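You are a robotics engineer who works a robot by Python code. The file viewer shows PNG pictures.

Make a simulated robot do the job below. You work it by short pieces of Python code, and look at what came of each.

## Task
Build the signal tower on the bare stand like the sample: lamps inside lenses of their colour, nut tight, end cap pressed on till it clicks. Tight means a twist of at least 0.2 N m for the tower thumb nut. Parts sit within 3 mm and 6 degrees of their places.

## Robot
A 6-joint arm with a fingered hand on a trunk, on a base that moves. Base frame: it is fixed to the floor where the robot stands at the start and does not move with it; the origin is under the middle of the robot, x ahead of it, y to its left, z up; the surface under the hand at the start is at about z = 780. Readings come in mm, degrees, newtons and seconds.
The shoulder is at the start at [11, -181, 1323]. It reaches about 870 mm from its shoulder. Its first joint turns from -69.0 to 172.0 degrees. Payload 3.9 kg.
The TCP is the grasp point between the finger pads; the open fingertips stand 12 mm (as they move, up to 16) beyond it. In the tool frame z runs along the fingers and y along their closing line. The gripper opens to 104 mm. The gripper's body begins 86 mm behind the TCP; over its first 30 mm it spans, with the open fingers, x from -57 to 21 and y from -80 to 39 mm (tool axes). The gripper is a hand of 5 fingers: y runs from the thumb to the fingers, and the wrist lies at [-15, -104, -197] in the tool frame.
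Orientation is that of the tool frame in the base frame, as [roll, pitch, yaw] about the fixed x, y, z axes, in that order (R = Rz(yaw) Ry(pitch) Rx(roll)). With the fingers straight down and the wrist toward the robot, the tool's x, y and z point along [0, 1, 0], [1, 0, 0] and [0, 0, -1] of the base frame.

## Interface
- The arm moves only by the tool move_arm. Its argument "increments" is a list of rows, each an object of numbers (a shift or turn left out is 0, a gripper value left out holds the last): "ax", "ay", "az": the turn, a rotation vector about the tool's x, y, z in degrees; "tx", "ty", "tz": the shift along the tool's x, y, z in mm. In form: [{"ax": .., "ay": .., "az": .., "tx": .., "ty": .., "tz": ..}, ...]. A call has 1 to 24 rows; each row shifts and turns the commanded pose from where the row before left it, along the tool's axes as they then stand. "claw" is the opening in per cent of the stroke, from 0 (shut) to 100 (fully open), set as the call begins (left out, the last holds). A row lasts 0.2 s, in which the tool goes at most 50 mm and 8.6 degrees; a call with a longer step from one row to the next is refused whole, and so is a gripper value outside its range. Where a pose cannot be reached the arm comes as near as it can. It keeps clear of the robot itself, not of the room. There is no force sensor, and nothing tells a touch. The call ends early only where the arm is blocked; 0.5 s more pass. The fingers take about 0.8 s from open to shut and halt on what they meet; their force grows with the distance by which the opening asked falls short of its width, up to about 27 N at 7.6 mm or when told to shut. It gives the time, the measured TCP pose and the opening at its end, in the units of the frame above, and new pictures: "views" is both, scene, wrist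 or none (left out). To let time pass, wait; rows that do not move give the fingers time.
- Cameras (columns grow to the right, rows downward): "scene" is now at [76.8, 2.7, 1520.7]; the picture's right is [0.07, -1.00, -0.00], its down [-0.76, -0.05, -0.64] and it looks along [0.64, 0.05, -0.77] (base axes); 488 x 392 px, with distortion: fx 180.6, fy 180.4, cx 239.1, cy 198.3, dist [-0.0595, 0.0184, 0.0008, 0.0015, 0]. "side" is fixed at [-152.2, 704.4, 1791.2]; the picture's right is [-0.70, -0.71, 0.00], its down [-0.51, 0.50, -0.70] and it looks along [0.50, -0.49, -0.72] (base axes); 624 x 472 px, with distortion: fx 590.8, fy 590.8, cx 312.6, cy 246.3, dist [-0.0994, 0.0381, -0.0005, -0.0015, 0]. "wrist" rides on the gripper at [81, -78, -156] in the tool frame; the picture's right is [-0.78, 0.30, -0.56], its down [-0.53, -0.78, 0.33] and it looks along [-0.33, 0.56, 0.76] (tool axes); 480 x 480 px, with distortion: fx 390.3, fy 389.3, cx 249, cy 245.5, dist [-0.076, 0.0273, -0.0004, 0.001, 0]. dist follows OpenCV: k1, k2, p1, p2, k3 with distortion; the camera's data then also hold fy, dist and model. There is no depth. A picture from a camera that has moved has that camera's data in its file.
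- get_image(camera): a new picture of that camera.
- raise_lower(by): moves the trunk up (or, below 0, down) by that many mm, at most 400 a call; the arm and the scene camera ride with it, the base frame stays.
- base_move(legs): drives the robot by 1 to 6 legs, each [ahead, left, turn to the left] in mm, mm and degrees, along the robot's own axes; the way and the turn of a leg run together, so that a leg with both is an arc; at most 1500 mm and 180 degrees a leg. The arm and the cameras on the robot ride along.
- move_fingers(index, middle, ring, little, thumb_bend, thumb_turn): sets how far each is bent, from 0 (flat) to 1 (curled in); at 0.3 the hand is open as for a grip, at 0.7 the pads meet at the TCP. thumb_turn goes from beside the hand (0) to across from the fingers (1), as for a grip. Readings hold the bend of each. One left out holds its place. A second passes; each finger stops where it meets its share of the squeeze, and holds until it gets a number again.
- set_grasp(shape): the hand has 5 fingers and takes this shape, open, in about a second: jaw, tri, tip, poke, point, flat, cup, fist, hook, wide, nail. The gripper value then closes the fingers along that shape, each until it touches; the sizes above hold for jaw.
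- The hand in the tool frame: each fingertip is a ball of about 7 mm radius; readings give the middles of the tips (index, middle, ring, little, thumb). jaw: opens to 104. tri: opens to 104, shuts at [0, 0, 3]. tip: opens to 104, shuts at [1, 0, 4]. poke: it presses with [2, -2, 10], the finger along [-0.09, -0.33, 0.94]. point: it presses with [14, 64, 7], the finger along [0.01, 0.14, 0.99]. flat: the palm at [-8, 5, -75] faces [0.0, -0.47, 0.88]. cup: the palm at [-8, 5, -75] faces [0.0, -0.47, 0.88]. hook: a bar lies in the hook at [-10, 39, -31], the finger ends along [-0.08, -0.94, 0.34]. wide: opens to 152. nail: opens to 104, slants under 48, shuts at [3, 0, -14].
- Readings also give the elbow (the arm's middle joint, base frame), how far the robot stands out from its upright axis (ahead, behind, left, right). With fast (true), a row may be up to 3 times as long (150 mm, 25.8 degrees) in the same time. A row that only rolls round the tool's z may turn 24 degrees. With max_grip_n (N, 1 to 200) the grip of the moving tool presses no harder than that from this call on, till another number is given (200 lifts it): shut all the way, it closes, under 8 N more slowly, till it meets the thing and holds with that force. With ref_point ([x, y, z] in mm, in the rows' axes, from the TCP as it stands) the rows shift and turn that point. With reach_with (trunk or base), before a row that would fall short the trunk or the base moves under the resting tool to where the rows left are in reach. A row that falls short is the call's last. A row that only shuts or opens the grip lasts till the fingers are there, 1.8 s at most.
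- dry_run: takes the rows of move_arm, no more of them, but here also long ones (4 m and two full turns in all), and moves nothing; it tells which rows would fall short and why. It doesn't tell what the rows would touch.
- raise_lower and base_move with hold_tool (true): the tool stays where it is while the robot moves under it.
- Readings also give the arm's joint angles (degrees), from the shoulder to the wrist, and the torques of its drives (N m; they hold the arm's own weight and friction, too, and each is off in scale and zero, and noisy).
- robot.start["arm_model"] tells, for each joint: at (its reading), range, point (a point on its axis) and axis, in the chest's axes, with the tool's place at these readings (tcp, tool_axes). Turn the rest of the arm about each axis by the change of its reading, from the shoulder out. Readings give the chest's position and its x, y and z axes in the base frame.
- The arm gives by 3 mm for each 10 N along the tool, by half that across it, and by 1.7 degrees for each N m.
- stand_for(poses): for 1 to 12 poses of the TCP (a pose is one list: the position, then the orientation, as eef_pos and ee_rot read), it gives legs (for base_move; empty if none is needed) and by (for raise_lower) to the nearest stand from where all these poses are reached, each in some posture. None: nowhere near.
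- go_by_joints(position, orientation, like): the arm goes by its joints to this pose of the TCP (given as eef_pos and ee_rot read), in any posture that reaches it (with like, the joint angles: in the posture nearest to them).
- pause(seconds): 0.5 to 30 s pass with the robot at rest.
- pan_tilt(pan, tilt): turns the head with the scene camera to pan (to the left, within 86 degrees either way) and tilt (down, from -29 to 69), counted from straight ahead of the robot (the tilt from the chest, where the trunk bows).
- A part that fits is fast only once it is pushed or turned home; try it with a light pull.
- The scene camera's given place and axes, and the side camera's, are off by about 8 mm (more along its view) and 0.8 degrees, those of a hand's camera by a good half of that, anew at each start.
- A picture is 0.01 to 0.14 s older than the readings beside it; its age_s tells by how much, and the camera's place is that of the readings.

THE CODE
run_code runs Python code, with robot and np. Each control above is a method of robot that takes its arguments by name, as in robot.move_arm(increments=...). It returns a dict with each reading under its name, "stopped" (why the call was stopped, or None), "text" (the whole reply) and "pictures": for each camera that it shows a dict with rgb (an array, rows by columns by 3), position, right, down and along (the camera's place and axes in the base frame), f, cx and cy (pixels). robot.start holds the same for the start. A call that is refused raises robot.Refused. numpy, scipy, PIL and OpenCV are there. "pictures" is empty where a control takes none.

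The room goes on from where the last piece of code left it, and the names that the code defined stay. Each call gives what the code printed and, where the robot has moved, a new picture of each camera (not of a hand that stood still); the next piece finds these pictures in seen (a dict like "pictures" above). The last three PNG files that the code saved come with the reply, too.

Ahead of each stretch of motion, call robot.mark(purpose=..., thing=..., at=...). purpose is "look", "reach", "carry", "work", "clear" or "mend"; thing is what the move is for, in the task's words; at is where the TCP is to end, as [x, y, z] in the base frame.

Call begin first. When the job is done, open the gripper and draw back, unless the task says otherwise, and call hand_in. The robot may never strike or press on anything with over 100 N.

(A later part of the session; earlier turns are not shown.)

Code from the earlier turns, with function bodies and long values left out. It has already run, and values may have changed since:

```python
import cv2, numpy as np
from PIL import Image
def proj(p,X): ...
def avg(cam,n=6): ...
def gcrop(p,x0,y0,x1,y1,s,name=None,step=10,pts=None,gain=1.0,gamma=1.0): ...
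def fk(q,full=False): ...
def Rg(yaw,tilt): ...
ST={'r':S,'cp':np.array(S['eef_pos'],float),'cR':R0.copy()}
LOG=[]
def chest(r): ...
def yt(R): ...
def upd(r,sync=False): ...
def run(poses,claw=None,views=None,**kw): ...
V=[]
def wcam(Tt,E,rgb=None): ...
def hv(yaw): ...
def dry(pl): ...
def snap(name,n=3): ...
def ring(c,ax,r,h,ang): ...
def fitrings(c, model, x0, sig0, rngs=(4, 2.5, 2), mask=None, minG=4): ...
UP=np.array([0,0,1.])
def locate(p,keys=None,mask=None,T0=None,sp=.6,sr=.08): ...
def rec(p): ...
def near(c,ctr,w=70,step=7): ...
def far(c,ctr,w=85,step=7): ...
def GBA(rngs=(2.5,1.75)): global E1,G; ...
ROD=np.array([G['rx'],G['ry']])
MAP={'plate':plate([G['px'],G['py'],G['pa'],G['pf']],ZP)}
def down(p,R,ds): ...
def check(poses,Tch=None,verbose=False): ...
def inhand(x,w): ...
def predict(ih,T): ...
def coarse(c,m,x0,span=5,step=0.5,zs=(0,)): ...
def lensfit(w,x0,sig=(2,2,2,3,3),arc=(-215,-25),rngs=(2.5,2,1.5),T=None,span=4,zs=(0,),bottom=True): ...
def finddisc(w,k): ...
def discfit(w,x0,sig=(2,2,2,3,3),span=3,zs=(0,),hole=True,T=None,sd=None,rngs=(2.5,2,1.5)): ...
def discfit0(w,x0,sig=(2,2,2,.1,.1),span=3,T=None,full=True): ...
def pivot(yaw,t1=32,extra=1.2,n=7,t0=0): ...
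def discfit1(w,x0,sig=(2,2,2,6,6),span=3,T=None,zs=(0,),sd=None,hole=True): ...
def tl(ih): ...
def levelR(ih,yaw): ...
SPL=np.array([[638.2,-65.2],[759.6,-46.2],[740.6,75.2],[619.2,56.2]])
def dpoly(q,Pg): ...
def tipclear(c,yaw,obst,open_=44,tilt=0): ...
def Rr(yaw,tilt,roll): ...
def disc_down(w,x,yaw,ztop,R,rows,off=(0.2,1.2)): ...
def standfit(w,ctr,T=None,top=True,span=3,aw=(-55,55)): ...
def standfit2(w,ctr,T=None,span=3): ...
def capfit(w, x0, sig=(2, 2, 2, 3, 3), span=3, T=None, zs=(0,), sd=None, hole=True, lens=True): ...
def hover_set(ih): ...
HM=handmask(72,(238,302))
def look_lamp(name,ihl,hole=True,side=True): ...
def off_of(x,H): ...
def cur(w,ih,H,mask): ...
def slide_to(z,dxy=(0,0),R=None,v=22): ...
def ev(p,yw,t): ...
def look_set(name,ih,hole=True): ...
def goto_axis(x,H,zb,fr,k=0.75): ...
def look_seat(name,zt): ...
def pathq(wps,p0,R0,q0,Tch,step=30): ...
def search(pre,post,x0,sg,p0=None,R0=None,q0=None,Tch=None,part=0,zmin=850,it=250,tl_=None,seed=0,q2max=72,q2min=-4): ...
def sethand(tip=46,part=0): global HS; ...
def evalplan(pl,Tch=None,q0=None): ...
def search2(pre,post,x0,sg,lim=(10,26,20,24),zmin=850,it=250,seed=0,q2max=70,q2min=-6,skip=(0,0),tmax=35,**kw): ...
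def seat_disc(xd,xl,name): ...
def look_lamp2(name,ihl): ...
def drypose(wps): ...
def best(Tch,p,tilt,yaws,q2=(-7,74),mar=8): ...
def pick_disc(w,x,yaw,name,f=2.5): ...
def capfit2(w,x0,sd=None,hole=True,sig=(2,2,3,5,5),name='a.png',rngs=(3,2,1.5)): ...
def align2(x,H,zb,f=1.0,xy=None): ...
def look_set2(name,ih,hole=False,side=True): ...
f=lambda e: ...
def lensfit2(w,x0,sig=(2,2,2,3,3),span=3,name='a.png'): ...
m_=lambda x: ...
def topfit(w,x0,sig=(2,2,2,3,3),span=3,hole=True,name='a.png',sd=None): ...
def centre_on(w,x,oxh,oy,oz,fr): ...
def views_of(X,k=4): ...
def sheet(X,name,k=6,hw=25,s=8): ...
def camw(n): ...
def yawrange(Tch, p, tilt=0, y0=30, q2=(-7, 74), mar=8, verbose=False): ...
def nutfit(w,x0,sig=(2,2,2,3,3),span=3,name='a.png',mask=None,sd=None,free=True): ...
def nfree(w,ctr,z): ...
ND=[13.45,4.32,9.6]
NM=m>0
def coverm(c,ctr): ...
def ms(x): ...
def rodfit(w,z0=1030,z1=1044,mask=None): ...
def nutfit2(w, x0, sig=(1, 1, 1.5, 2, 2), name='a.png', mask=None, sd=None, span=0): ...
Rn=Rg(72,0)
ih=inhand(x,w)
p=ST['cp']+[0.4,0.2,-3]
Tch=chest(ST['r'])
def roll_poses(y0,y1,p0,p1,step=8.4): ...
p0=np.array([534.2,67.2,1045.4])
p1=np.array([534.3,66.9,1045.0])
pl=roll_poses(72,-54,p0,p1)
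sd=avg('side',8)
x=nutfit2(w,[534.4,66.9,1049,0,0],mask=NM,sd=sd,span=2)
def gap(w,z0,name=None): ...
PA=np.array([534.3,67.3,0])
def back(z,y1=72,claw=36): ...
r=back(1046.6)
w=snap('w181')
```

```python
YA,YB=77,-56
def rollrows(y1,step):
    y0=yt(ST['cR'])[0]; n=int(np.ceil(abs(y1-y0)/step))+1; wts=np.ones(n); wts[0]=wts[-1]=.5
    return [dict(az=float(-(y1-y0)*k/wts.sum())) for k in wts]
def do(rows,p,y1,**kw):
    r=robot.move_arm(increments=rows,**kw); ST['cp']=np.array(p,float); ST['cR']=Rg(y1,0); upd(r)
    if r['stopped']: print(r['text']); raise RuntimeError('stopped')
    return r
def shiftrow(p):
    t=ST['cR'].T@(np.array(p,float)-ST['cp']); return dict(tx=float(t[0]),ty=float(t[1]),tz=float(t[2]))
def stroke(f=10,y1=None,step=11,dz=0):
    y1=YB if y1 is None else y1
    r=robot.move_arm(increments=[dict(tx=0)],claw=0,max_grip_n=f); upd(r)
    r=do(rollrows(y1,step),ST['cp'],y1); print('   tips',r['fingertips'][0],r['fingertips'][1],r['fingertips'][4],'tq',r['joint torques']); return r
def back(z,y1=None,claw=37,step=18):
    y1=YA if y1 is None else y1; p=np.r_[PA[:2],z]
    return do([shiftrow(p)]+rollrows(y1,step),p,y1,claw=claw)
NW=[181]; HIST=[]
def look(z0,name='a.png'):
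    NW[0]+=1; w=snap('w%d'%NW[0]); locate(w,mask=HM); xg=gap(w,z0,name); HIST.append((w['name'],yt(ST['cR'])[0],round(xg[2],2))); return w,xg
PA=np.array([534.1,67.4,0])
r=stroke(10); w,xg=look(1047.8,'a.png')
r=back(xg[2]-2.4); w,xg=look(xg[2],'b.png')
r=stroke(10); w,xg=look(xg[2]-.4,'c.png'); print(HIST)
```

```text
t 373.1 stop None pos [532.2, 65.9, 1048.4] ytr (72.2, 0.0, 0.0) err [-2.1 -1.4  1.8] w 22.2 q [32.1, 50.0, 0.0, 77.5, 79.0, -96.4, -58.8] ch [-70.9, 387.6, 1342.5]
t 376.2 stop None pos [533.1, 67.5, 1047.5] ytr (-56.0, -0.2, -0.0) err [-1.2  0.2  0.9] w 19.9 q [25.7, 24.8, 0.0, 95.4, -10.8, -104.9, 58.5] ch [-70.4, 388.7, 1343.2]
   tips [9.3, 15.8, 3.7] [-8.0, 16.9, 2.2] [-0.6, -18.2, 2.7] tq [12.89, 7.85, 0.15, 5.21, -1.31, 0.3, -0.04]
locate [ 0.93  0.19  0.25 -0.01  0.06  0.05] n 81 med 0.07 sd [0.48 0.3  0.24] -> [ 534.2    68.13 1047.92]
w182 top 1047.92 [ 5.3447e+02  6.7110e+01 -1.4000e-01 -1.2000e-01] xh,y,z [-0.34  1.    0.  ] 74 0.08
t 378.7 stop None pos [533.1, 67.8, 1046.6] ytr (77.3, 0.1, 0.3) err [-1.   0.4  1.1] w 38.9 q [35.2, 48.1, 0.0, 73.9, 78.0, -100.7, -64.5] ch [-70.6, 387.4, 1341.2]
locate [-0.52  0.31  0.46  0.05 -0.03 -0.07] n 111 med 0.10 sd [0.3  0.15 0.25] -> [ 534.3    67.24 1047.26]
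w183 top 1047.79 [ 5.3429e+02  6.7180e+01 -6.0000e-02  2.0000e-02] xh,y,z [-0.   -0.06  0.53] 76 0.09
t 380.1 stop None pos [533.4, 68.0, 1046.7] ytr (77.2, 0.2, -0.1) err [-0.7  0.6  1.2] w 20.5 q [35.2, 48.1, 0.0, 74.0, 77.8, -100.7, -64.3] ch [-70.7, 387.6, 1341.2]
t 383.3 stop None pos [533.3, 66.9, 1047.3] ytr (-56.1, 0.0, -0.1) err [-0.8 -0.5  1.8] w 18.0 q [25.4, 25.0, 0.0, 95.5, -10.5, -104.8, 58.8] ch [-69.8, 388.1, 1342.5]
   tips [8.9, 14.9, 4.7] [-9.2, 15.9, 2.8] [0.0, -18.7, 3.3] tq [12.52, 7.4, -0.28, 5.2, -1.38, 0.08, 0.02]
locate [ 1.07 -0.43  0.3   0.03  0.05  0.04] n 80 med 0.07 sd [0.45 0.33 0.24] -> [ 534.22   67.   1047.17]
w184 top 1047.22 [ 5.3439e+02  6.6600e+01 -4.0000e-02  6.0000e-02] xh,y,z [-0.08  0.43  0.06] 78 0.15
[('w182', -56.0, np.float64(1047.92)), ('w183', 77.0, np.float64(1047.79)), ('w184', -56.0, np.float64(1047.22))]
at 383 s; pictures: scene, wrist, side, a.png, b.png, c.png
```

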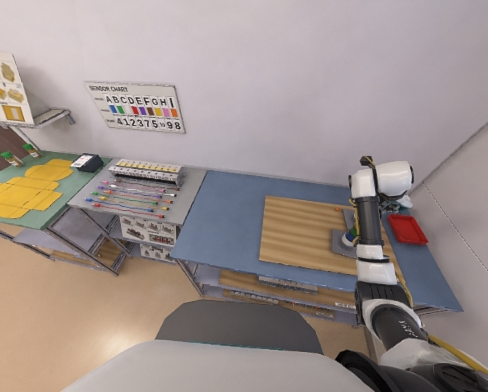

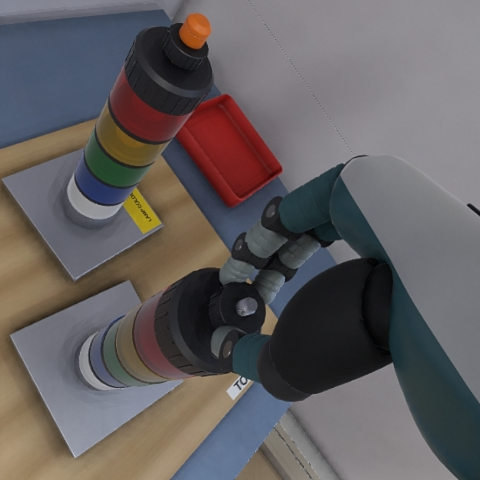

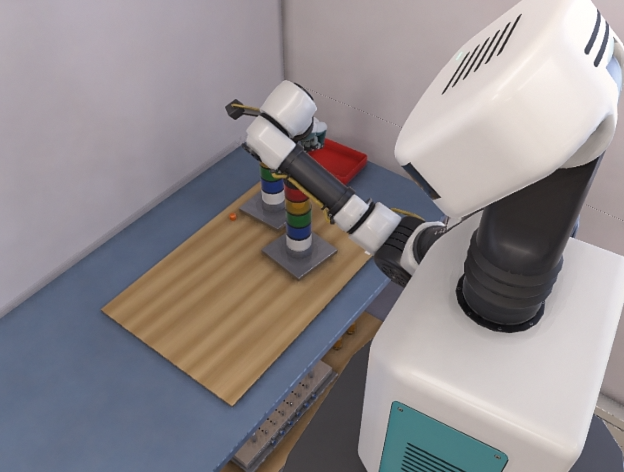

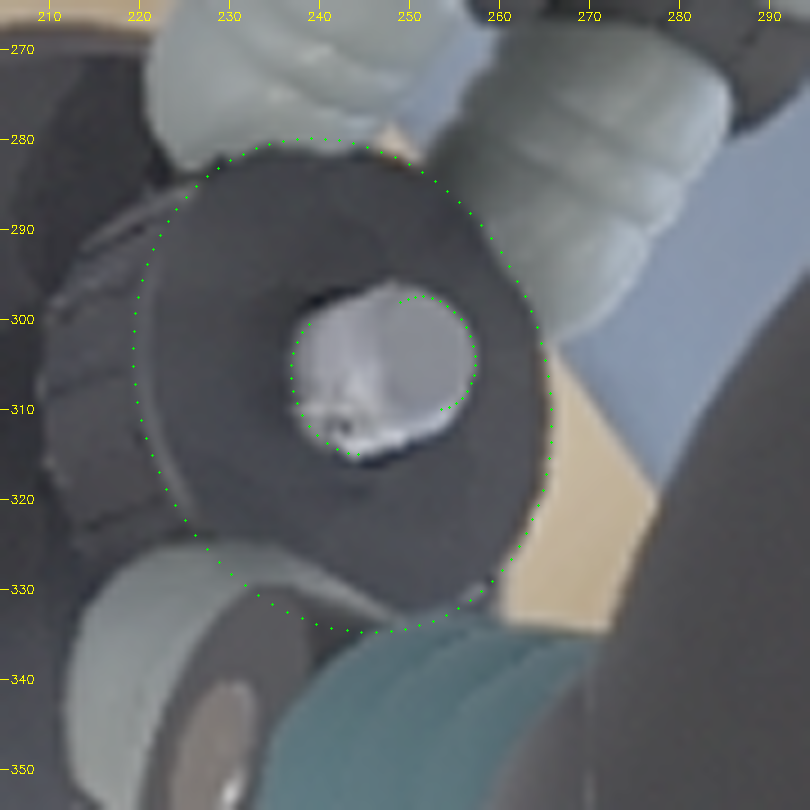

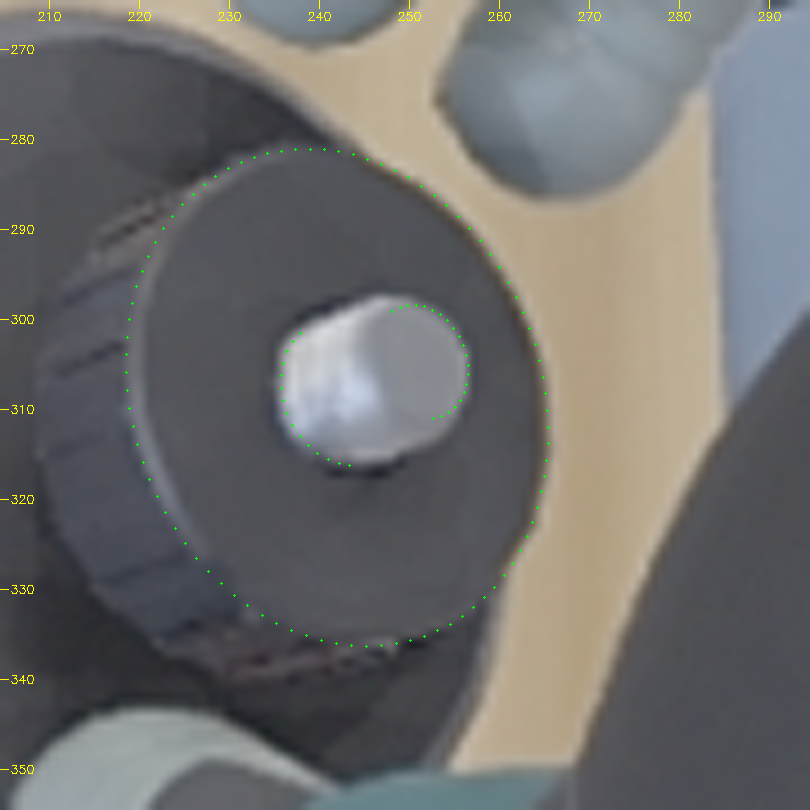

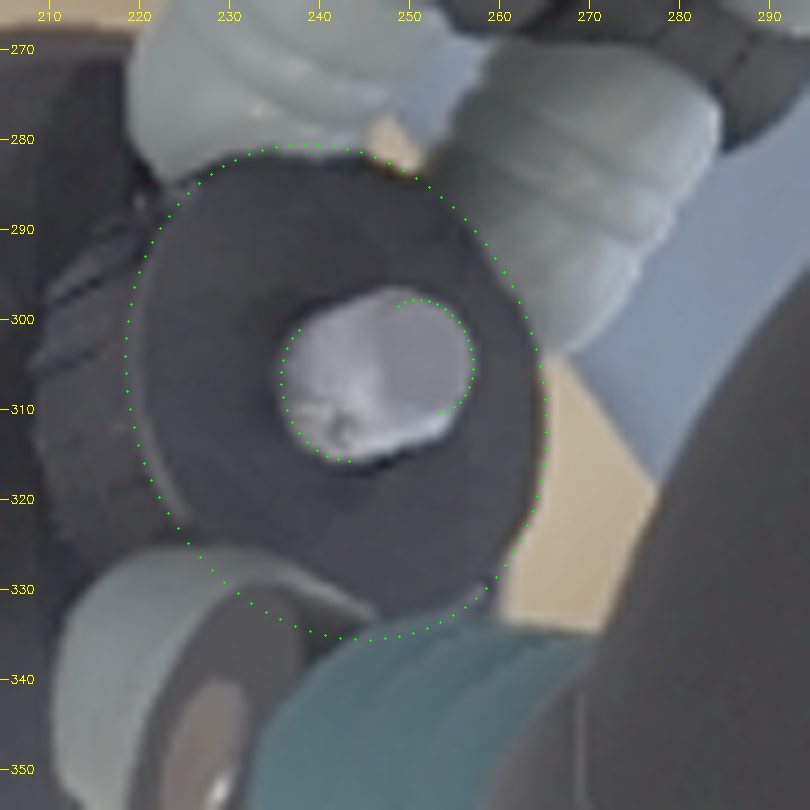

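```python
z=1047.3
for k in range(5):
    r=back(z-2.6); r=stroke(10); w,xg=look(z-.45,'a.png'); 
    dz=z-xg[2]; z=0.5*(z-.46)+0.5*xg[2]
    if abs(r['joint torques'][6])>0.17 or abs(dz-.46)>.7: print('halt',dz); break
print(HIST)
```

```text
t 386.7 stop None pos [532.3, 67.3, 1046.0] ytr (77.2, 0.2, 0.1) err [-1.8 -0.1  1.3] w 39.1 q [34.8, 48.2, 0.0, 74.1, 78.1, -100.4, -64.4] ch [-70.8, 386.9, 1343.7]
t 388.2 stop None pos [532.8, 66.8, 1045.5] ytr (77.1, 0.2, -0.0) err [-1.3 -0.6  0.8] w 19.9 q [35.0, 48.0, 0.0, 73.9, 77.7, -100.4, -64.3] ch [-71.0, 386.4, 1343.7]
t 391.4 stop None pos [533.1, 68.0, 1046.7] ytr (-56.2, -0.4, 0.2) err [-1.   0.6  2. ] w 17.6 q [25.5, 24.5, 0.0, 95.2, -11.4, -104.6, 58.4] ch [-71.0, 388.6, 1342.4]
   tips [8.7, 16.1, 4.2] [-9.1, 16.5, 3.6] [-0.2, -17.4, 3.3] tq [12.73, 7.23, 0.19, 5.6, -1.21, 0.27, -0.02]
locate [ 0.62 -0.02  0.53  0.    0.04 -0.04] n 80 med 0.07 sd [0.38 0.29 0.25] -> [ 534.28   68.09 1045.62]
w185 top 1046.71 [5.3462e+02 6.6700e+01 1.0000e-02 2.2000e-01] xh,y,z [-0.49  1.34  1.09] 78 0.1
t 394.8 stop None pos [533.4, 68.5, 1046.4] ytr (77.0, 0.1, -0.2) err [-0.7  1.1  2.2] w 38.1 q [34.9, 48.1, 0.0, 74.1, 77.9, -100.2, -64.3] ch [-70.6, 388.3, 1342.8]
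t 396.1 stop None pos [533.5, 68.1, 1046.2] ytr (76.8, 0.1, -0.1) err [-0.6  0.7  2. ] w 18.1 q [34.9, 48.0, 0.0, 74.1, 77.7, -100.2, -64.1] ch [-70.7, 388.1, 1342.8]
t 399.5 stop None pos [533.1, 66.0, 1043.8] ytr (-55.7, -0.2, 0.1) err [-1.  -1.4 -0.4] w 17.5 q [25.2, 24.7, 0.0, 95.5, -10.9, -104.4, 58.5] ch [-70.8, 388.3, 1342.8]
   tips [9.9, 14.4, 3.9] [-9.2, 13.7, 3.2] [0.3, -17.3, 3.5] tq [12.66, 6.66, -0.19, 5.77, -0.89, 0.28, -0.06]
locate [ 1.   -0.14 -0.7   0.01  0.05  0.08] n 79 med 0.06 sd [0.46 0.29 0.25] -> [ 534.15   66.86 1044.89]
w186 top 1046.86 [ 5.349e+02  6.715e+01 -9.000e-02 -3.100e-01] xh,y,z [0.79 0.18 1.97] 73 0.08
t 402.8 stop None pos [533.0, 68.0, 1045.9] ytr (77.1, -0.0, 0.2) err [-1.1  0.6  1.9] w 39.3 q [34.5, 48.3, 0.0, 74.6, 78.3, -99.9, -64.0] ch [-70.6, 388.2, 1342.8]
t 404.2 stop None pos [533.0, 67.6, 1045.7] ytr (76.8, 0.0, 0.0) err [-1.1  0.2  1.7] w 18.6 q [34.5, 48.3, 0.0, 74.6, 78.1, -99.9, -63.9] ch [-70.7, 388.4, 1342.8]
t 407.4 stop None pos [533.7, 67.4, 1044.8] ytr (-56.2, -0.0, 0.4) err [-0.4  0.   0.8] w 19.1 q [25.2, 24.4, 0.0, 95.6, -11.6, -104.5, 58.8] ch [-69.5, 388.0, 1342.5]
   tips [10.3, 14.7, 4.1] [-9.9, 16.5, 4.2] [0.9, -18.5, 3.1] tq [12.62, 6.33, -0.63, 5.9, -1.17, -0.3, -0.1]
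locate [ 0.91 -0.1   0.24  0.01  0.05 -0.01] n 82 med 0.06 sd [0.44 0.29 0.24] -> [ 534.42   67.69 1045.39]
w187 top 1045.58 [5.344e+02 6.625e+01 7.000e-02 3.400e-01] xh,y,z [-0.82  1.18  0.19] 77 0.09
t 410.6 stop None pos [532.8, 68.9, 1045.6] ytr (77.1, 0.1, -0.0) err [-1.3  1.5  2.3] w 40.0 q [34.6, 48.1, 0.0, 74.3, 77.9, -100.1, -64.3] ch [-70.9, 387.5, 1343.8]
t 412.1 stop None pos [532.9, 67.0, 1044.7] ytr (76.9, -0.0, -0.1) err [-1.2 -0.4  1.4] w 20.1 q [34.7, 48.0, 0.0, 74.1, 77.7, -100.1, -64.3] ch [-71.2, 387.6, 1343.8]
t 415.3 stop None pos [534.4, 66.7, 1045.0] ytr (-56.1, -0.2, 0.2) err [ 0.3 -0.7  1.7] w 17.6 q [25.4, 24.5, 0.0, 95.1, -11.4, -104.4, 58.7] ch [-70.3, 388.4, 1343.6]
   tips [8.6, 13.2, 3.9] [-8.6, 14.8, 3.6] [0.4, -18.6, 2.5] tq [13.07, 6.65, -0.52, 5.9, -1.21, -0.24, -0.02]
locate [ 0.81 -0.38  0.68  0.    0.03  0.05] n 81 med 0.07 sd [0.37 0.3  0.25] -> [ 535.47   67.31 1044.4 ]
w188 top 1045.47 [ 5.3469e+02  6.6560e+01 -3.0000e-02  1.5000e-01] xh,y,z [-1.07  0.19  1.08] 75 0.11
t 418.7 stop None pos [534.1, 67.6, 1043.7] ytr (76.9, 0.1, 0.1) err [0.  0.2 0.9] w 39.5 q [34.9, 48.0, 0.0, 73.8, 77.7, -100.2, -64.6] ch [-71.9, 387.8, 1343.8]
t 420.0 stop None pos [534.0, 67.6, 1043.7] ytr (76.8, 0.1, -0.2) err [-0.1  0.2  0.9] w 19.1 q [34.9, 47.9, 0.0, 73.8, 77.5, -100.2, -64.4] ch [-72.2, 387.9, 1343.8]
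t 423.2 stop None pos [533.9, 67.1, 1043.8] ytr (-56.2, -0.2, 0.2) err [-0.2 -0.3  1. ] w 17.9 q [25.3, 24.5, 0.0, 95.1, -11.2, -104.3, 58.8] ch [-69.3, 388.1, 1342.2]
   tips [8.7, 14.0, 3.6] [-7.8, 16.4, 4.0] [0.1, -18.9, 2.8] tq [13.15, 7.22, 0.05, 6.41, -1.25, 0.2, 0.14]
locate [ 0.58 -0.39 -0.28  0.02  0.03 -0.02] n 82 med 0.07 sd [0.36 0.31 0.24] -> [ 534.69   67.21 1043.87]
w189 top 1045.32 [ 5.3463e+02  6.6910e+01  1.0000e-02 -1.5000e-01] xh,y,z [-0.22  0.21  1.45] 75 0.11
[('w182', -56.0, np.float64(1047.92)), ('w183', 77.0, np.float64(1047.79)), ('w184', -56.0, np.float64(1047.22)), ('w185', -56.0, np.float64(1046.71)), ('w186', -56.0, np.float64(1046.86)), ('w187', -56.0, np.float64(1045.58)), ('w188', -56.0, np.float64(1045.47)), ('w189', -56.0, np.float64(1045.32))]
at 423 s; pictures: scene, wrist, side, a.png
```

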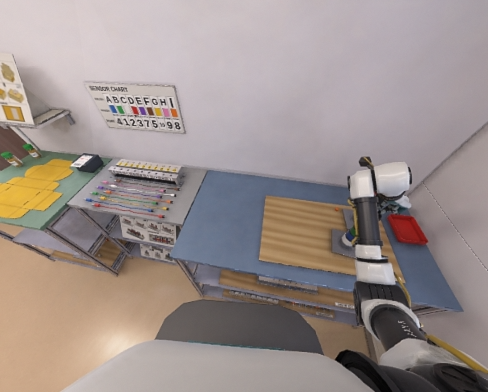

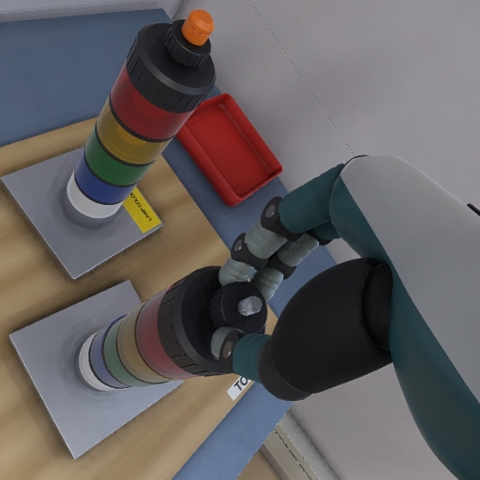

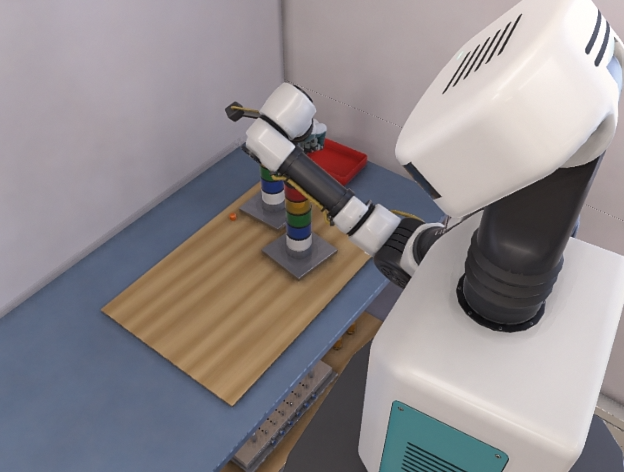

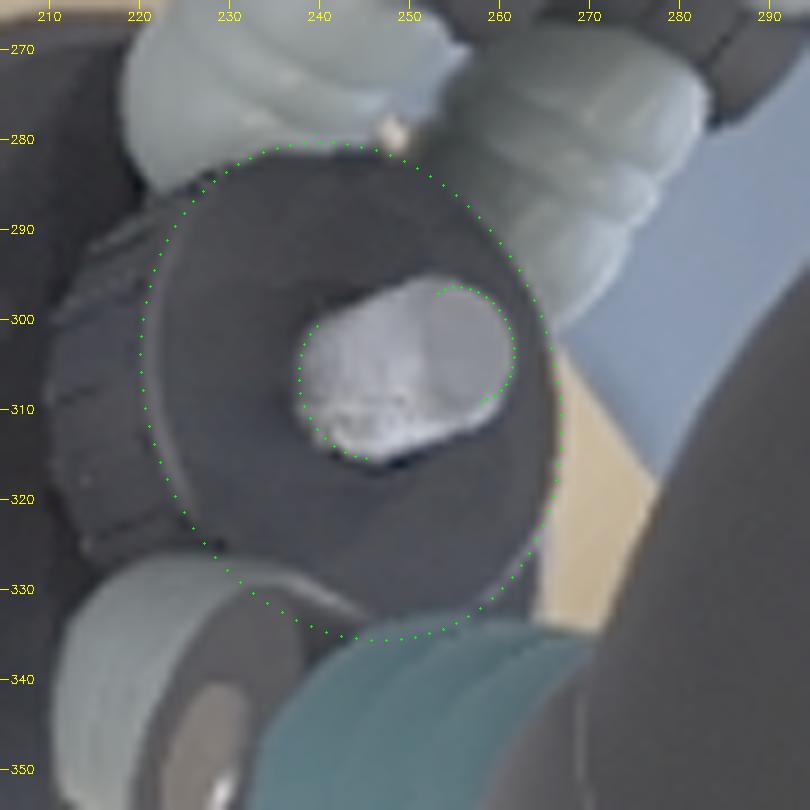

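```python
r=robot.get_image(camera='scene'); print(r.keys()); print(r['text'][:600])
T,pj,aj=fk(np.array(ST['r']['joint angles']),True); Ti=np.linalg.inv(T)
for j in range(6): print(j,(Ti[:3,:3]@pj[j]+Ti[:3,3]).round(1),(Ti[:3,:3]@aj[j]).round(3))
print(np.array([l['joint torques'] for l in LOG[-24:]]))
```

```text
dict_keys(['stopped', 'text', 'taken', 'pictures'])
taken
0 [-323.2 -484.4 -298.2] [-0.328  0.945  0.006]
1 [-346.  -418.5 -297.8] [-0.853 -0.299  0.428]
2 [-243.5 -239.2  -37.6] [-0.467  0.803 -0.37 ]
3 [-153.9 -198.6  -62.6] [ 0.829  0.252 -0.499]
4 [ -15.  -104.5 -197.2] [-0.518  0.683 -0.515]
5 [ -15.   -71.3 -153.4] [0.    0.602 0.799]
[[ 1.043e+01  1.253e+01 -1.200e-01  3.790e+00 -7.200e-01  4.100e-01
  -1.800e-01]
 [ 8.880e+00  1.151e+01 -4.800e-01  3.120e+00 -5.900e-01  2.100e-01
  -9.000e-02]
 [ 1.155e+01  6.850e+00 -2.200e-01  4.360e+00 -1.400e+00 -5.300e-01
  -4.000e-02]
 [ 1.223e+01  1.145e+01 -6.500e-01  4.450e+00 -1.000e-01  2.500e-01
   8.000e-02]
 [ 1.193e+01  1.305e+01 -7.000e-02  5.020e+00 -9.000e-02  3.900e-01
   4.000e-02]
 [ 1.289e+01  7.850e+00  1.500e-01  5.210e+00 -1.310e+00  3.000e-01
  -4.000e-02]
 [ 1.223e+01  1.228e+01 -8.600e-01  4.850e+00  6.000e-02  2.400e-01
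   4.000e-02]
 [ 1.195e+01  1.224e+01 -6.800e-01  4.490e+00 -1.300e-01  2.800e-01
  -8.000e-02]
 [ 1.252e+01  7.400e+00 -2.800e-01  5.200e+00 -1.380e+00  8.000e-02
   2.000e-02]
 [ 1.179e+01  1.232e+01 -1.300e-01  5.370e+00 -2.000e-02  1.900e-01
   5.000e-02]
 [ 1.261e+01  1.173e+01 -3.800e-01  5.620e+00  9.000e-02  3.300e-01
   4.000e-02]
 [ 1.273e+01  7.230e+00  1.900e-01  5.600e+00 -1.210e+00  2.700e-01
  -2.000e-02]
 [ 1.228e+01  1.181e+01 -5.900e-01  5.080e+00 -5.000e-02  2.500e-01
   1.000e-01]
 [ 1.250e+01  1.209e+01 -5.800e-01  4.240e+00  3.000e-02  2.700e-01
   1.000e-02]
 [ 1.266e+01  6.660e+00 -1.900e-01  5.770e+00 -8.900e-01  2.800e-01
  -6.000e-02]
 [ 1.192e+01  1.137e+01 -3.800e-01  4.970e+00 -7.000e-02  2.000e-01
   6.000e-02]
 [ 1.209e+01  1.283e+01 -5.200e-01  4.540e+00 -8.000e-02  2.600e-01
  -2.000e-02]
 [ 1.262e+01  6.330e+00 -6.300e-01  5.900e+00 -1.170e+00 -3.000e-01
  -1.000e-01]
 [ 1.182e+01  1.195e+01 -1.900e-01  4.820e+00 -7.000e-02  2.300e-01
   6.000e-02]
 [ 1.178e+01  1.280e+01 -1.200e-01  4.540e+00 -2.500e-01  3.100e-01
   3.000e-02]
 [ 1.307e+01  6.650e+00 -5.200e-01  5.900e+00 -1.210e+00 -2.400e-01
  -2.000e-02]
 [ 1.197e+01  1.228e+01 -1.500e-01  4.750e+00 -9.000e-02  3.900e-01
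   1.200e-01]
 [ 1.250e+01  1.211e+01 -1.800e-01  4.440e+00  0.000e+00  3.200e-01
  -7.000e-02]
 [ 1.315e+01  7.220e+00  5.000e-02  6.410e+00 -1.250e+00  2.000e-01
   1.400e-01]]
at 423 s; pictures: none, as the robot has not moved
```

```python
z=1045.1; ims=[]
for k in range(3):
    r=back(z-2.6); w,xg=look(z,'a.png'); ims.append(gcrop(w,200,270,280,350,6,gamma=.5))
    r=stroke(10); w,xg=look(z-.45,'a.png'); ims.append(gcrop(w,200,270,280,350,6,gamma=.5)); z-=.46
    if r['joint torques'][6]>0.22: break
while len(ims)<6: ims.append(0*ims[0])
Image.fromarray(np.vstack([np.hstack(ims[0::2]),np.hstack(ims[1::2])])).save('b.png')
print(HIST[-7:])
```

```text
t 426.4 stop None pos [533.8, 67.6, 1043.7] ytr (77.1, 0.2, -0.1) err [-0.3  0.2  1.2] w 38.5 q [35.0, 47.9, 0.0, 73.7, 77.6, -100.4, -64.7] ch [-70.2, 387.2, 1343.1]
locate [-0.99  0.2   0.3  -0.07 -0.05 -0.08] n 111 med 0.08 sd [0.33 0.14 0.24] -> [ 534.53   67.33 1043.75]
w190 top 1045.16 [ 5.3441e+02  6.7290e+01 -7.0000e-02  5.0000e-02] xh,y,z [ 0.1  -0.06  1.41] 75 0.08
t 427.7 stop None pos [534.6, 67.3, 1043.8] ytr (76.8, 0.2, -0.1) err [ 0.5 -0.1  1.3] w 18.3 q [35.1, 47.8, 0.0, 73.6, 77.4, -100.4, -64.6] ch [-70.4, 386.9, 1343.1]
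t 430.9 stop None pos [533.6, 66.8, 1044.2] ytr (-56.2, -0.2, 0.0) err [-0.5 -0.6  1.7] w 15.9 q [25.3, 24.6, 0.0, 95.0, -11.1, -104.3, 58.8] ch [-70.8, 388.4, 1342.0]
   tips [10.1, 15.4, 4.4] [-9.6, 14.8, 4.0] [-0.2, -17.8, 3.8] tq [13.52, 8.01, -0.38, 5.74, -1.36, 0.67, 0.12]
locate [ 0.68  0.08  0.41 -0.    0.04  0.02] n 80 med 0.06 sd [0.38 0.29 0.24] -> [ 534.04   67.23 1044.11]
w191 top 1044.33 [ 5.3456e+02  6.6250e+01 -2.0000e-02  3.1000e-01] xh,y,z [-0.11  1.1   0.22] 74 0.12
t 434.1 stop None pos [534.6, 67.9, 1043.4] ytr (76.9, 0.1, 0.1) err [0.5 0.5 1.4] w 38.3 q [34.8, 48.0, 0.0, 73.8, 77.7, -100.0, -64.6] ch [-71.1, 387.0, 1342.7]
locate [-0.77 -0.35  0.45 -0.04 -0.08 -0.02] n 111 med 0.09 sd [0.37 0.14 0.24] -> [ 535.59   67.26 1043.44]
w192 top 1044.44 [ 5.3481e+02  6.7400e+01 -2.9000e-01  7.0000e-02] xh,y,z [ 0.79 -0.03  1.  ] 73 0.15
t 436.2 stop None pos [534.5, 67.6, 1042.7] ytr (76.6, 0.0, -0.1) err [0.4 0.2 0.7] w 19.3 q [34.8, 47.9, 0.0, 73.9, 77.4, -99.9, -64.3] ch [-70.2, 386.2, 1343.1]
t 439.6 stop None pos [532.9, 66.7, 1044.4] ytr (-56.2, -0.2, 0.1) err [-1.2 -0.7  2.4] w 17.2 q [25.2, 24.4, 0.0, 95.2, -11.4, -104.3, 58.8] ch [-71.2, 386.1, 1341.9]
   tips [9.4, 16.7, 3.6] [-10.2, 14.6, 4.1] [0.8, -17.1, 2.7] tq [14.34, 6.63, 0.16, 6.88, -0.9, 1.07, 0.14]
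locate [ 1.26 -0.06  0.32  0.02  0.05 -0.  ] n 82 med 0.06 sd [0.42 0.29 0.23] -> [ 533.57   67.93 1043.4 ]
w193 top 1044.15 [ 5.3487e+02  6.6890e+01 -5.0000e-02  1.0000e-01] xh,y,z [0.5  1.59 0.75] 74 0.1
t 443.5 stop None pos [534.7, 65.8, 1045.1] ytr (76.8, 0.1, -0.0) err [ 0.6 -1.6  3.5] w 37.5 q [34.5, 48.2, 0.0, 74.3, 77.9, -99.8, -64.3] ch [-71.6, 387.5, 1343.4]
locate [-0.39  0.16  0.95 -0.02 -0.12 -0.03] n 108 med 0.10 sd [0.41 0.14 0.25] -> [ 534.6    66.7  1043.72]
w194 top 1044.18 [ 5.3468e+02  6.7120e+01 -1.7000e-01  8.0000e-02] xh,y,z [0.02 0.42 0.47] 75 0.11
t 445.0 stop None pos [534.3, 65.9, 1044.8] ytr (76.7, 0.0, -0.0) err [ 0.2 -1.5  3.2] w 18.2 q [34.2, 48.4, 0.0, 74.5, 78.1, -99.6, -64.2] ch [-71.5, 387.8, 1343.4]
t 448.3 stop None pos [534.6, 65.8, 1044.6] ytr (-56.3, -0.0, 0.4) err [ 0.5 -1.6  3. ] w 16.8 q [25.2, 24.4, 0.0, 95.2, -11.5, -104.2, 59.0] ch [-70.7, 388.2, 1342.8]
   tips [9.8, 13.3, 5.9] [-9.6, 15.9, 3.2] [0.7, -18.2, 2.8] tq [12.12, 6.21, 0.0, 5.28, -0.78, 0.15, -0.11]
locate [ 0.62 -0.57  1.4   0.05  0.05 -0.01] n 81 med 0.06 sd [0.4  0.38 0.25] -> [ 534.02   67.51 1043.17]
w195 top 1043.87 [ 5.3423e+02  6.6920e+01  8.0000e-02 -5.0000e-02] xh,y,z [-0.15  0.6   0.7 ] 75 0.12
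[('w189', -56.0, np.float64(1045.32)), ('w190', 77.0, np.float64(1045.16)), ('w191', -56.0, np.float64(1044.33)), ('w192', 77.0, np.float64(1044.44)), ('w193', -56.0, np.float64(1044.15)), ('w194', 77.0, np.float64(1044.18)), ('w195', -56.0, np.float64(1043.87))]
at 448 s; pictures: scene, wrist, side, a.png, b.png
```

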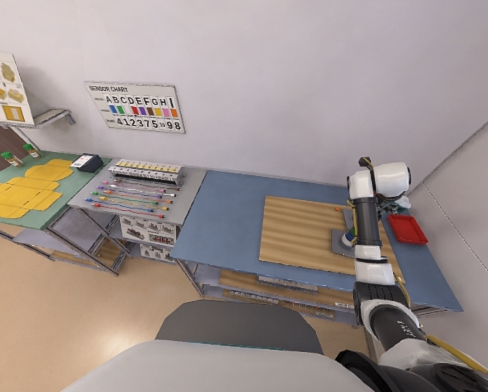

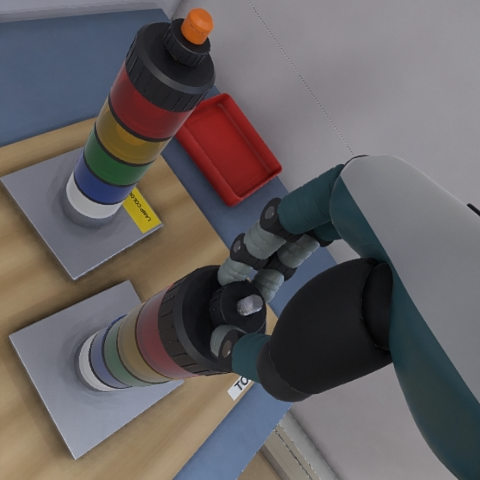

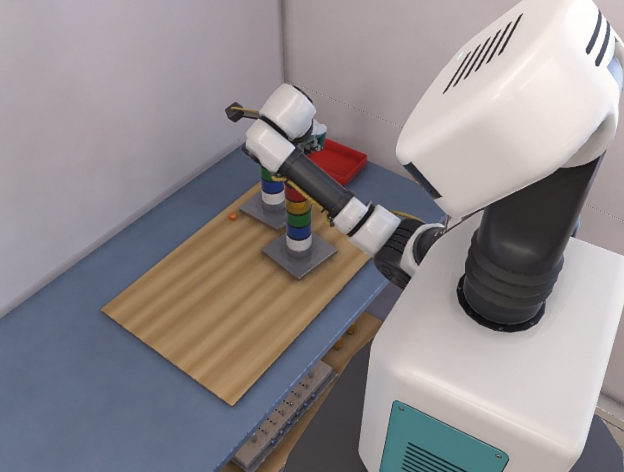

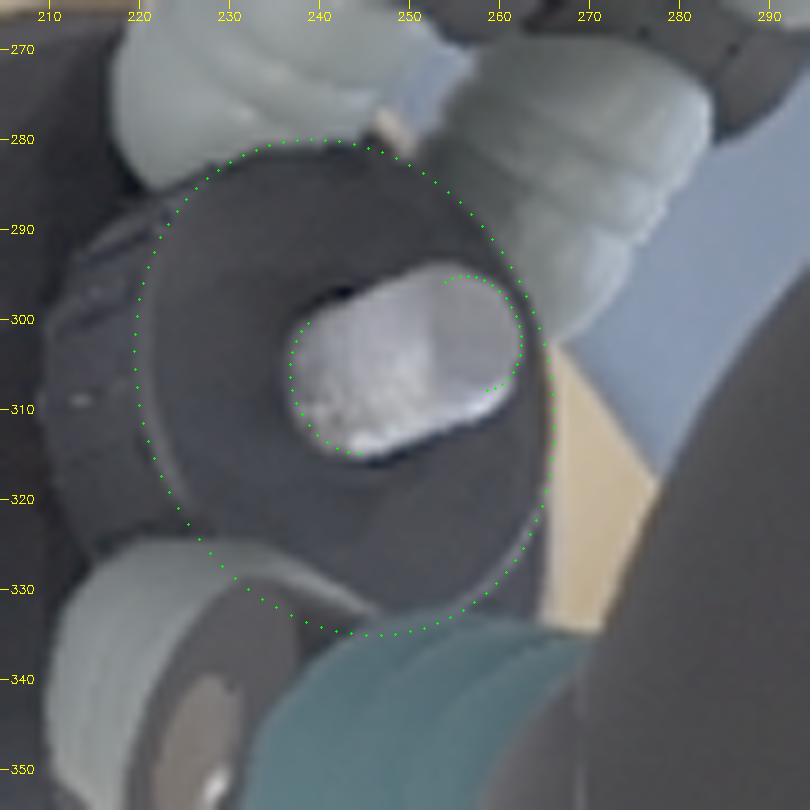

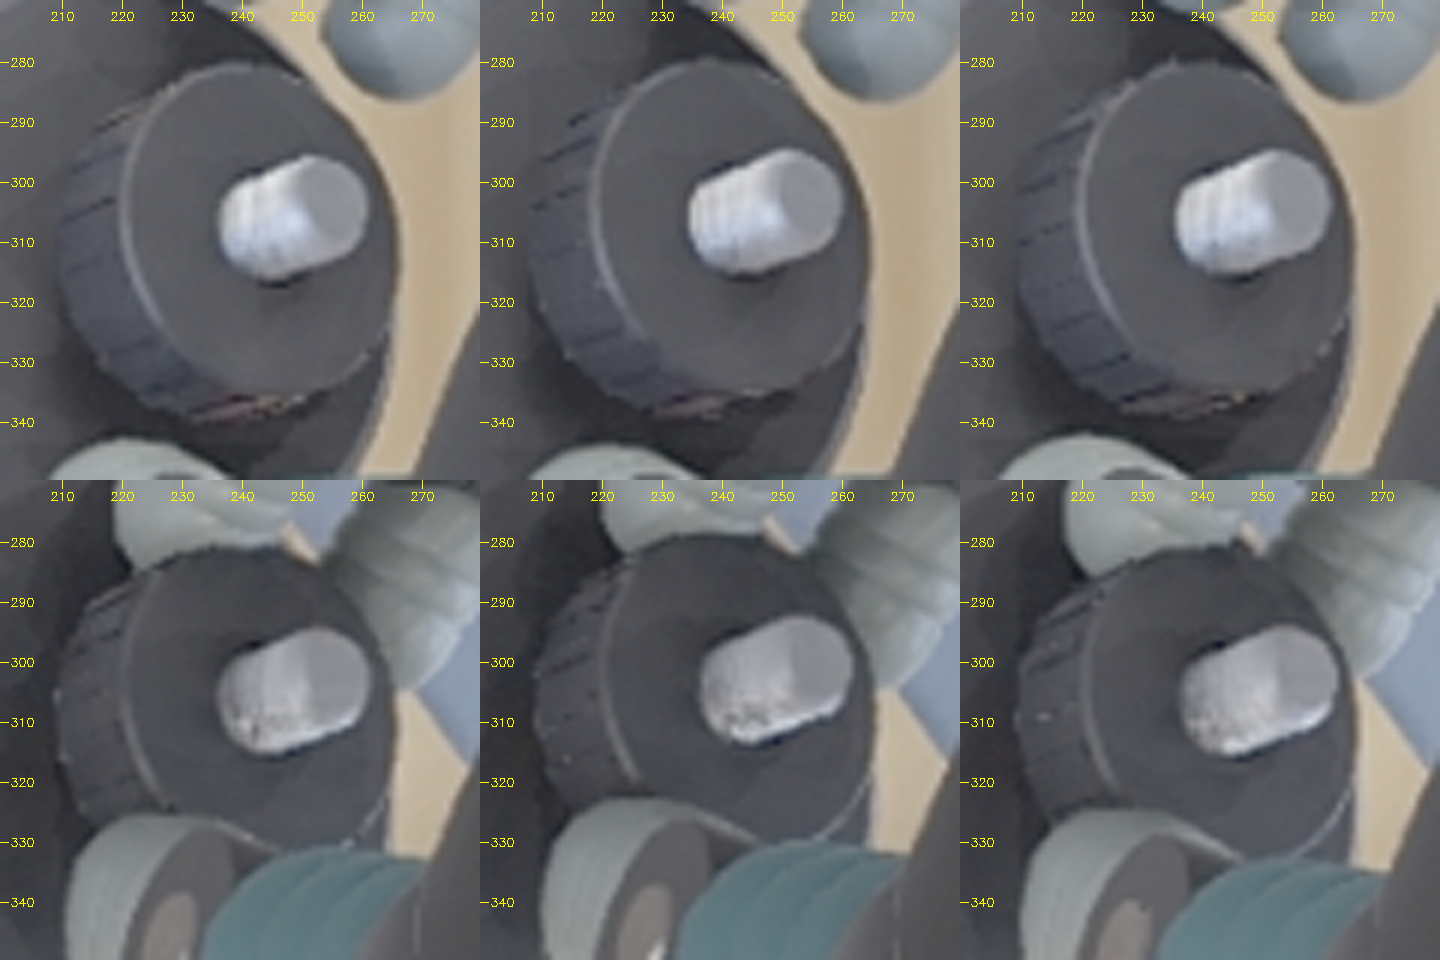

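```python
ims=[]
r=back(1041.5); w,xg=look(1043.8,'a.png'); ims.append(gcrop(w,200,270,280,350,8,gamma=.5)); sd=avg('side',8)
r=stroke(10); w,xg=look(1043.4,'a.png'); ims.append(gcrop(w,200,270,280,350,8,gamma=.5))
Image.fromarray(np.hstack(ims)).save('b.png'); gcrop(sd,255,105,320,195,12,name='c.png',gamma=.6)
print(HIST[-3:])
```

```text
t 451.7 stop None pos [534.0, 68.2, 1043.7] ytr (77.1, 0.1, 0.2) err [-0.1  0.8  2.2] w 38.6 q [34.5, 48.1, 0.0, 74.2, 78.1, -99.9, -64.5] ch [-70.6, 387.7, 1342.8]
locate [-0.87 -0.18  0.08  0.   -0.06 -0.05] n 109 med 0.09 sd [0.34 0.13 0.22] -> [ 534.5    68.12 1043.53]
w196 top 1043.61 [ 5.3476e+02  6.7470e+01 -1.6000e-01 -7.0000e-02] xh,y,z [-0.4  -0.57  0.08] 74 0.17
t 453.0 stop None pos [533.8, 67.9, 1043.7] ytr (76.9, 0.1, -0.0) err [-0.3  0.5  2.2] w 16.8 q [34.5, 48.1, 0.0, 74.2, 77.9, -99.9, -64.3] ch [-70.4, 388.2, 1342.2]
t 456.3 stop None pos [533.2, 70.3, 1044.2] ytr (-56.3, -0.3, 0.0) err [-0.9  2.9  2.7] w 15.8 q [25.3, 24.3, 0.0, 95.3, -11.4, -104.5, 58.9] ch [-69.4, 389.0, 1342.8]
   tips [8.7, 10.8, 3.7] [-9.1, 16.7, 5.0] [0.9, -18.2, 3.2] tq [10.57, 7.84, -0.09, 4.42, -1.52, -0.97, -0.05]
locate [ 0.74  1.27  0.5  -0.01  0.03 -0.04] n 84 med 0.05 sd [0.36 0.33 0.24] -> [ 535.17   69.29 1043.44]
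w197 top 1043.96 [ 5.3207e+02  6.6920e+01 -1.8000e-01 -2.7000e-01] xh,y,z [-3.9   0.25  0.52] 75 0.12
[('w195', -56.0, np.float64(1043.87)), ('w196', 77.0, np.float64(1043.61)), ('w197', -56.0, np.float64(1043.96))]
at 456 s; pictures: scene, wrist, side, a.png, b.png, c.png
```

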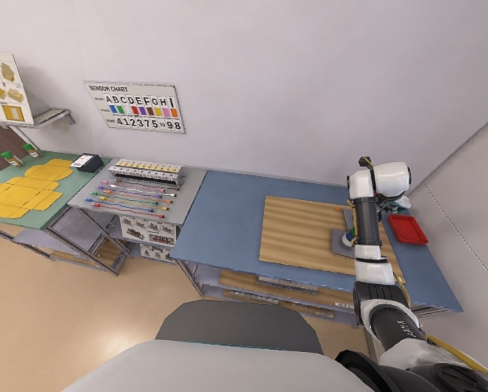

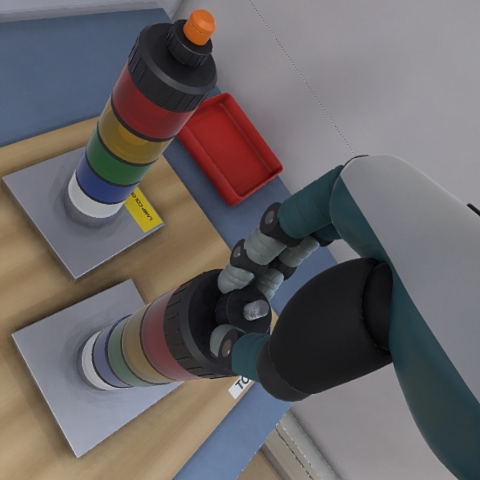

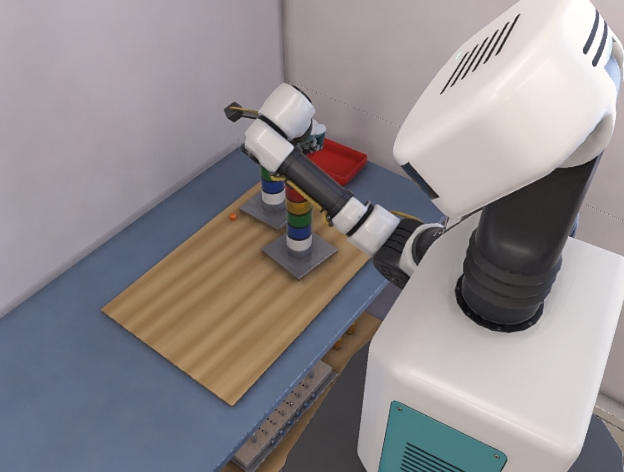

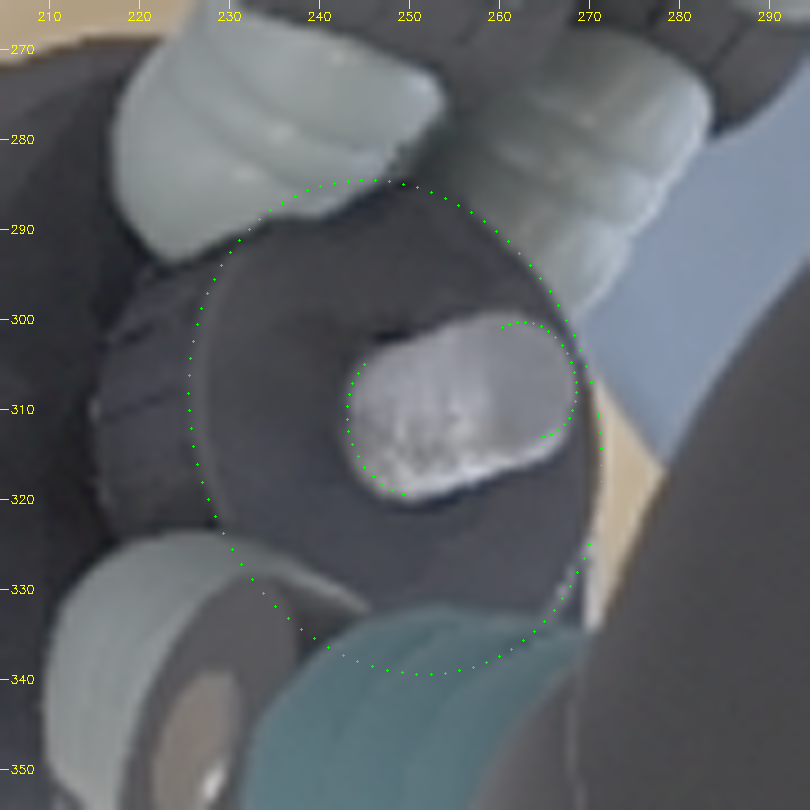

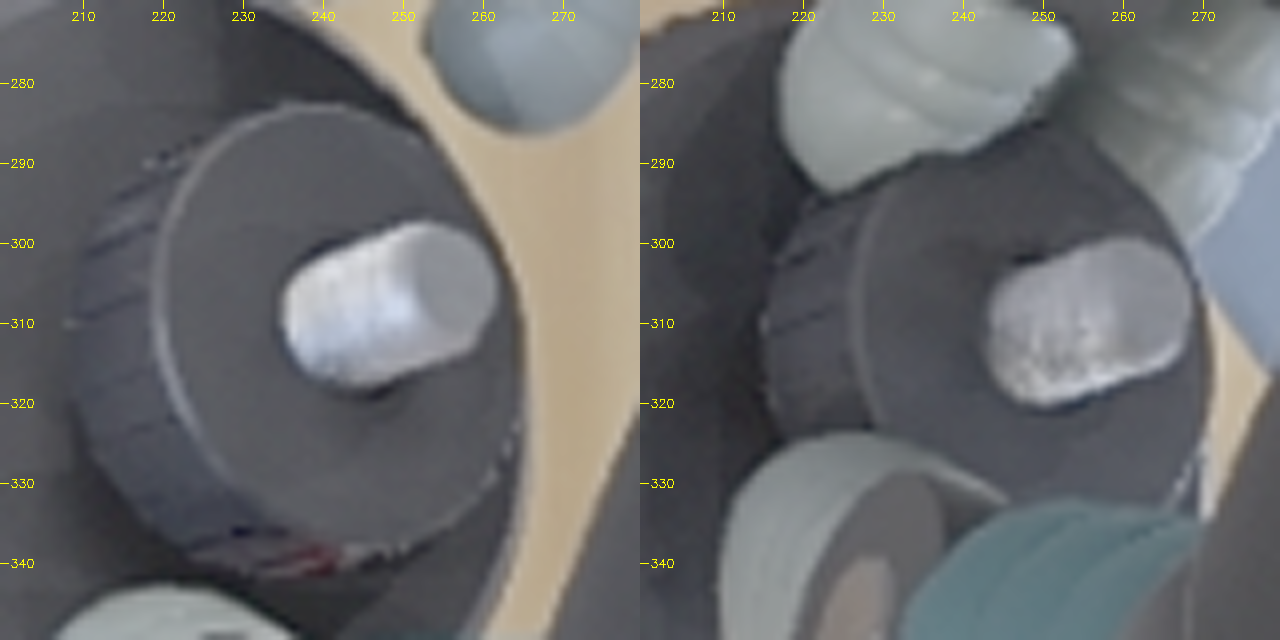

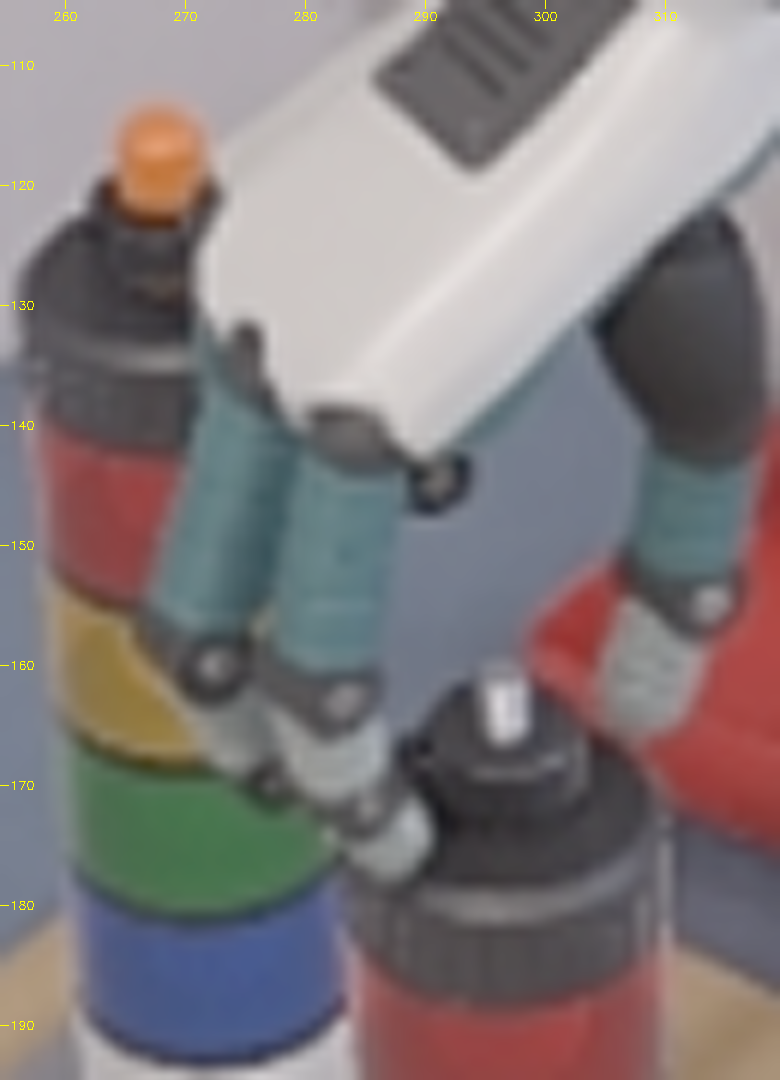

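```python
byname={p['name']:p for p in V}
a=byname['w195']; b=byname['w197']
ims=[]
for p_ in (a,b):
    c=wcam(p_['TL'],E1,p_['rgb'])
    pts=np.vstack([proj(c,L) for L in MAP['plate']]+[proj(c,np.linspace(np.r_[SPL[i],802.3],np.r_[SPL[(i+1)%4],802.3],20)) for i in range(4)]+[proj(c,ring(np.r_[ROD,z],UP,27.7,0,near(c,np.r_[ROD,z],85,8))) for z in (900,968,1004.3)]+[proj(c,ring(np.r_[690,5.5,z],UP,27.7,0,near(c,np.r_[690,5.5,z],85,8))) for z in (1004.3,)])
    ims.append(gcrop(p_,0,0,300,480,3,pts=pts,gamma=.7,step=50))
Image.fromarray(np.hstack(ims)).save('a.png')
sd2=avg('side',8)
Image.fromarray(np.hstack([gcrop(sd,255,215,345,290,9),gcrop(sd2,255,215,345,290,9)])).save('b.png')
```

```text
at 456 s; pictures: a.png, b.png
```

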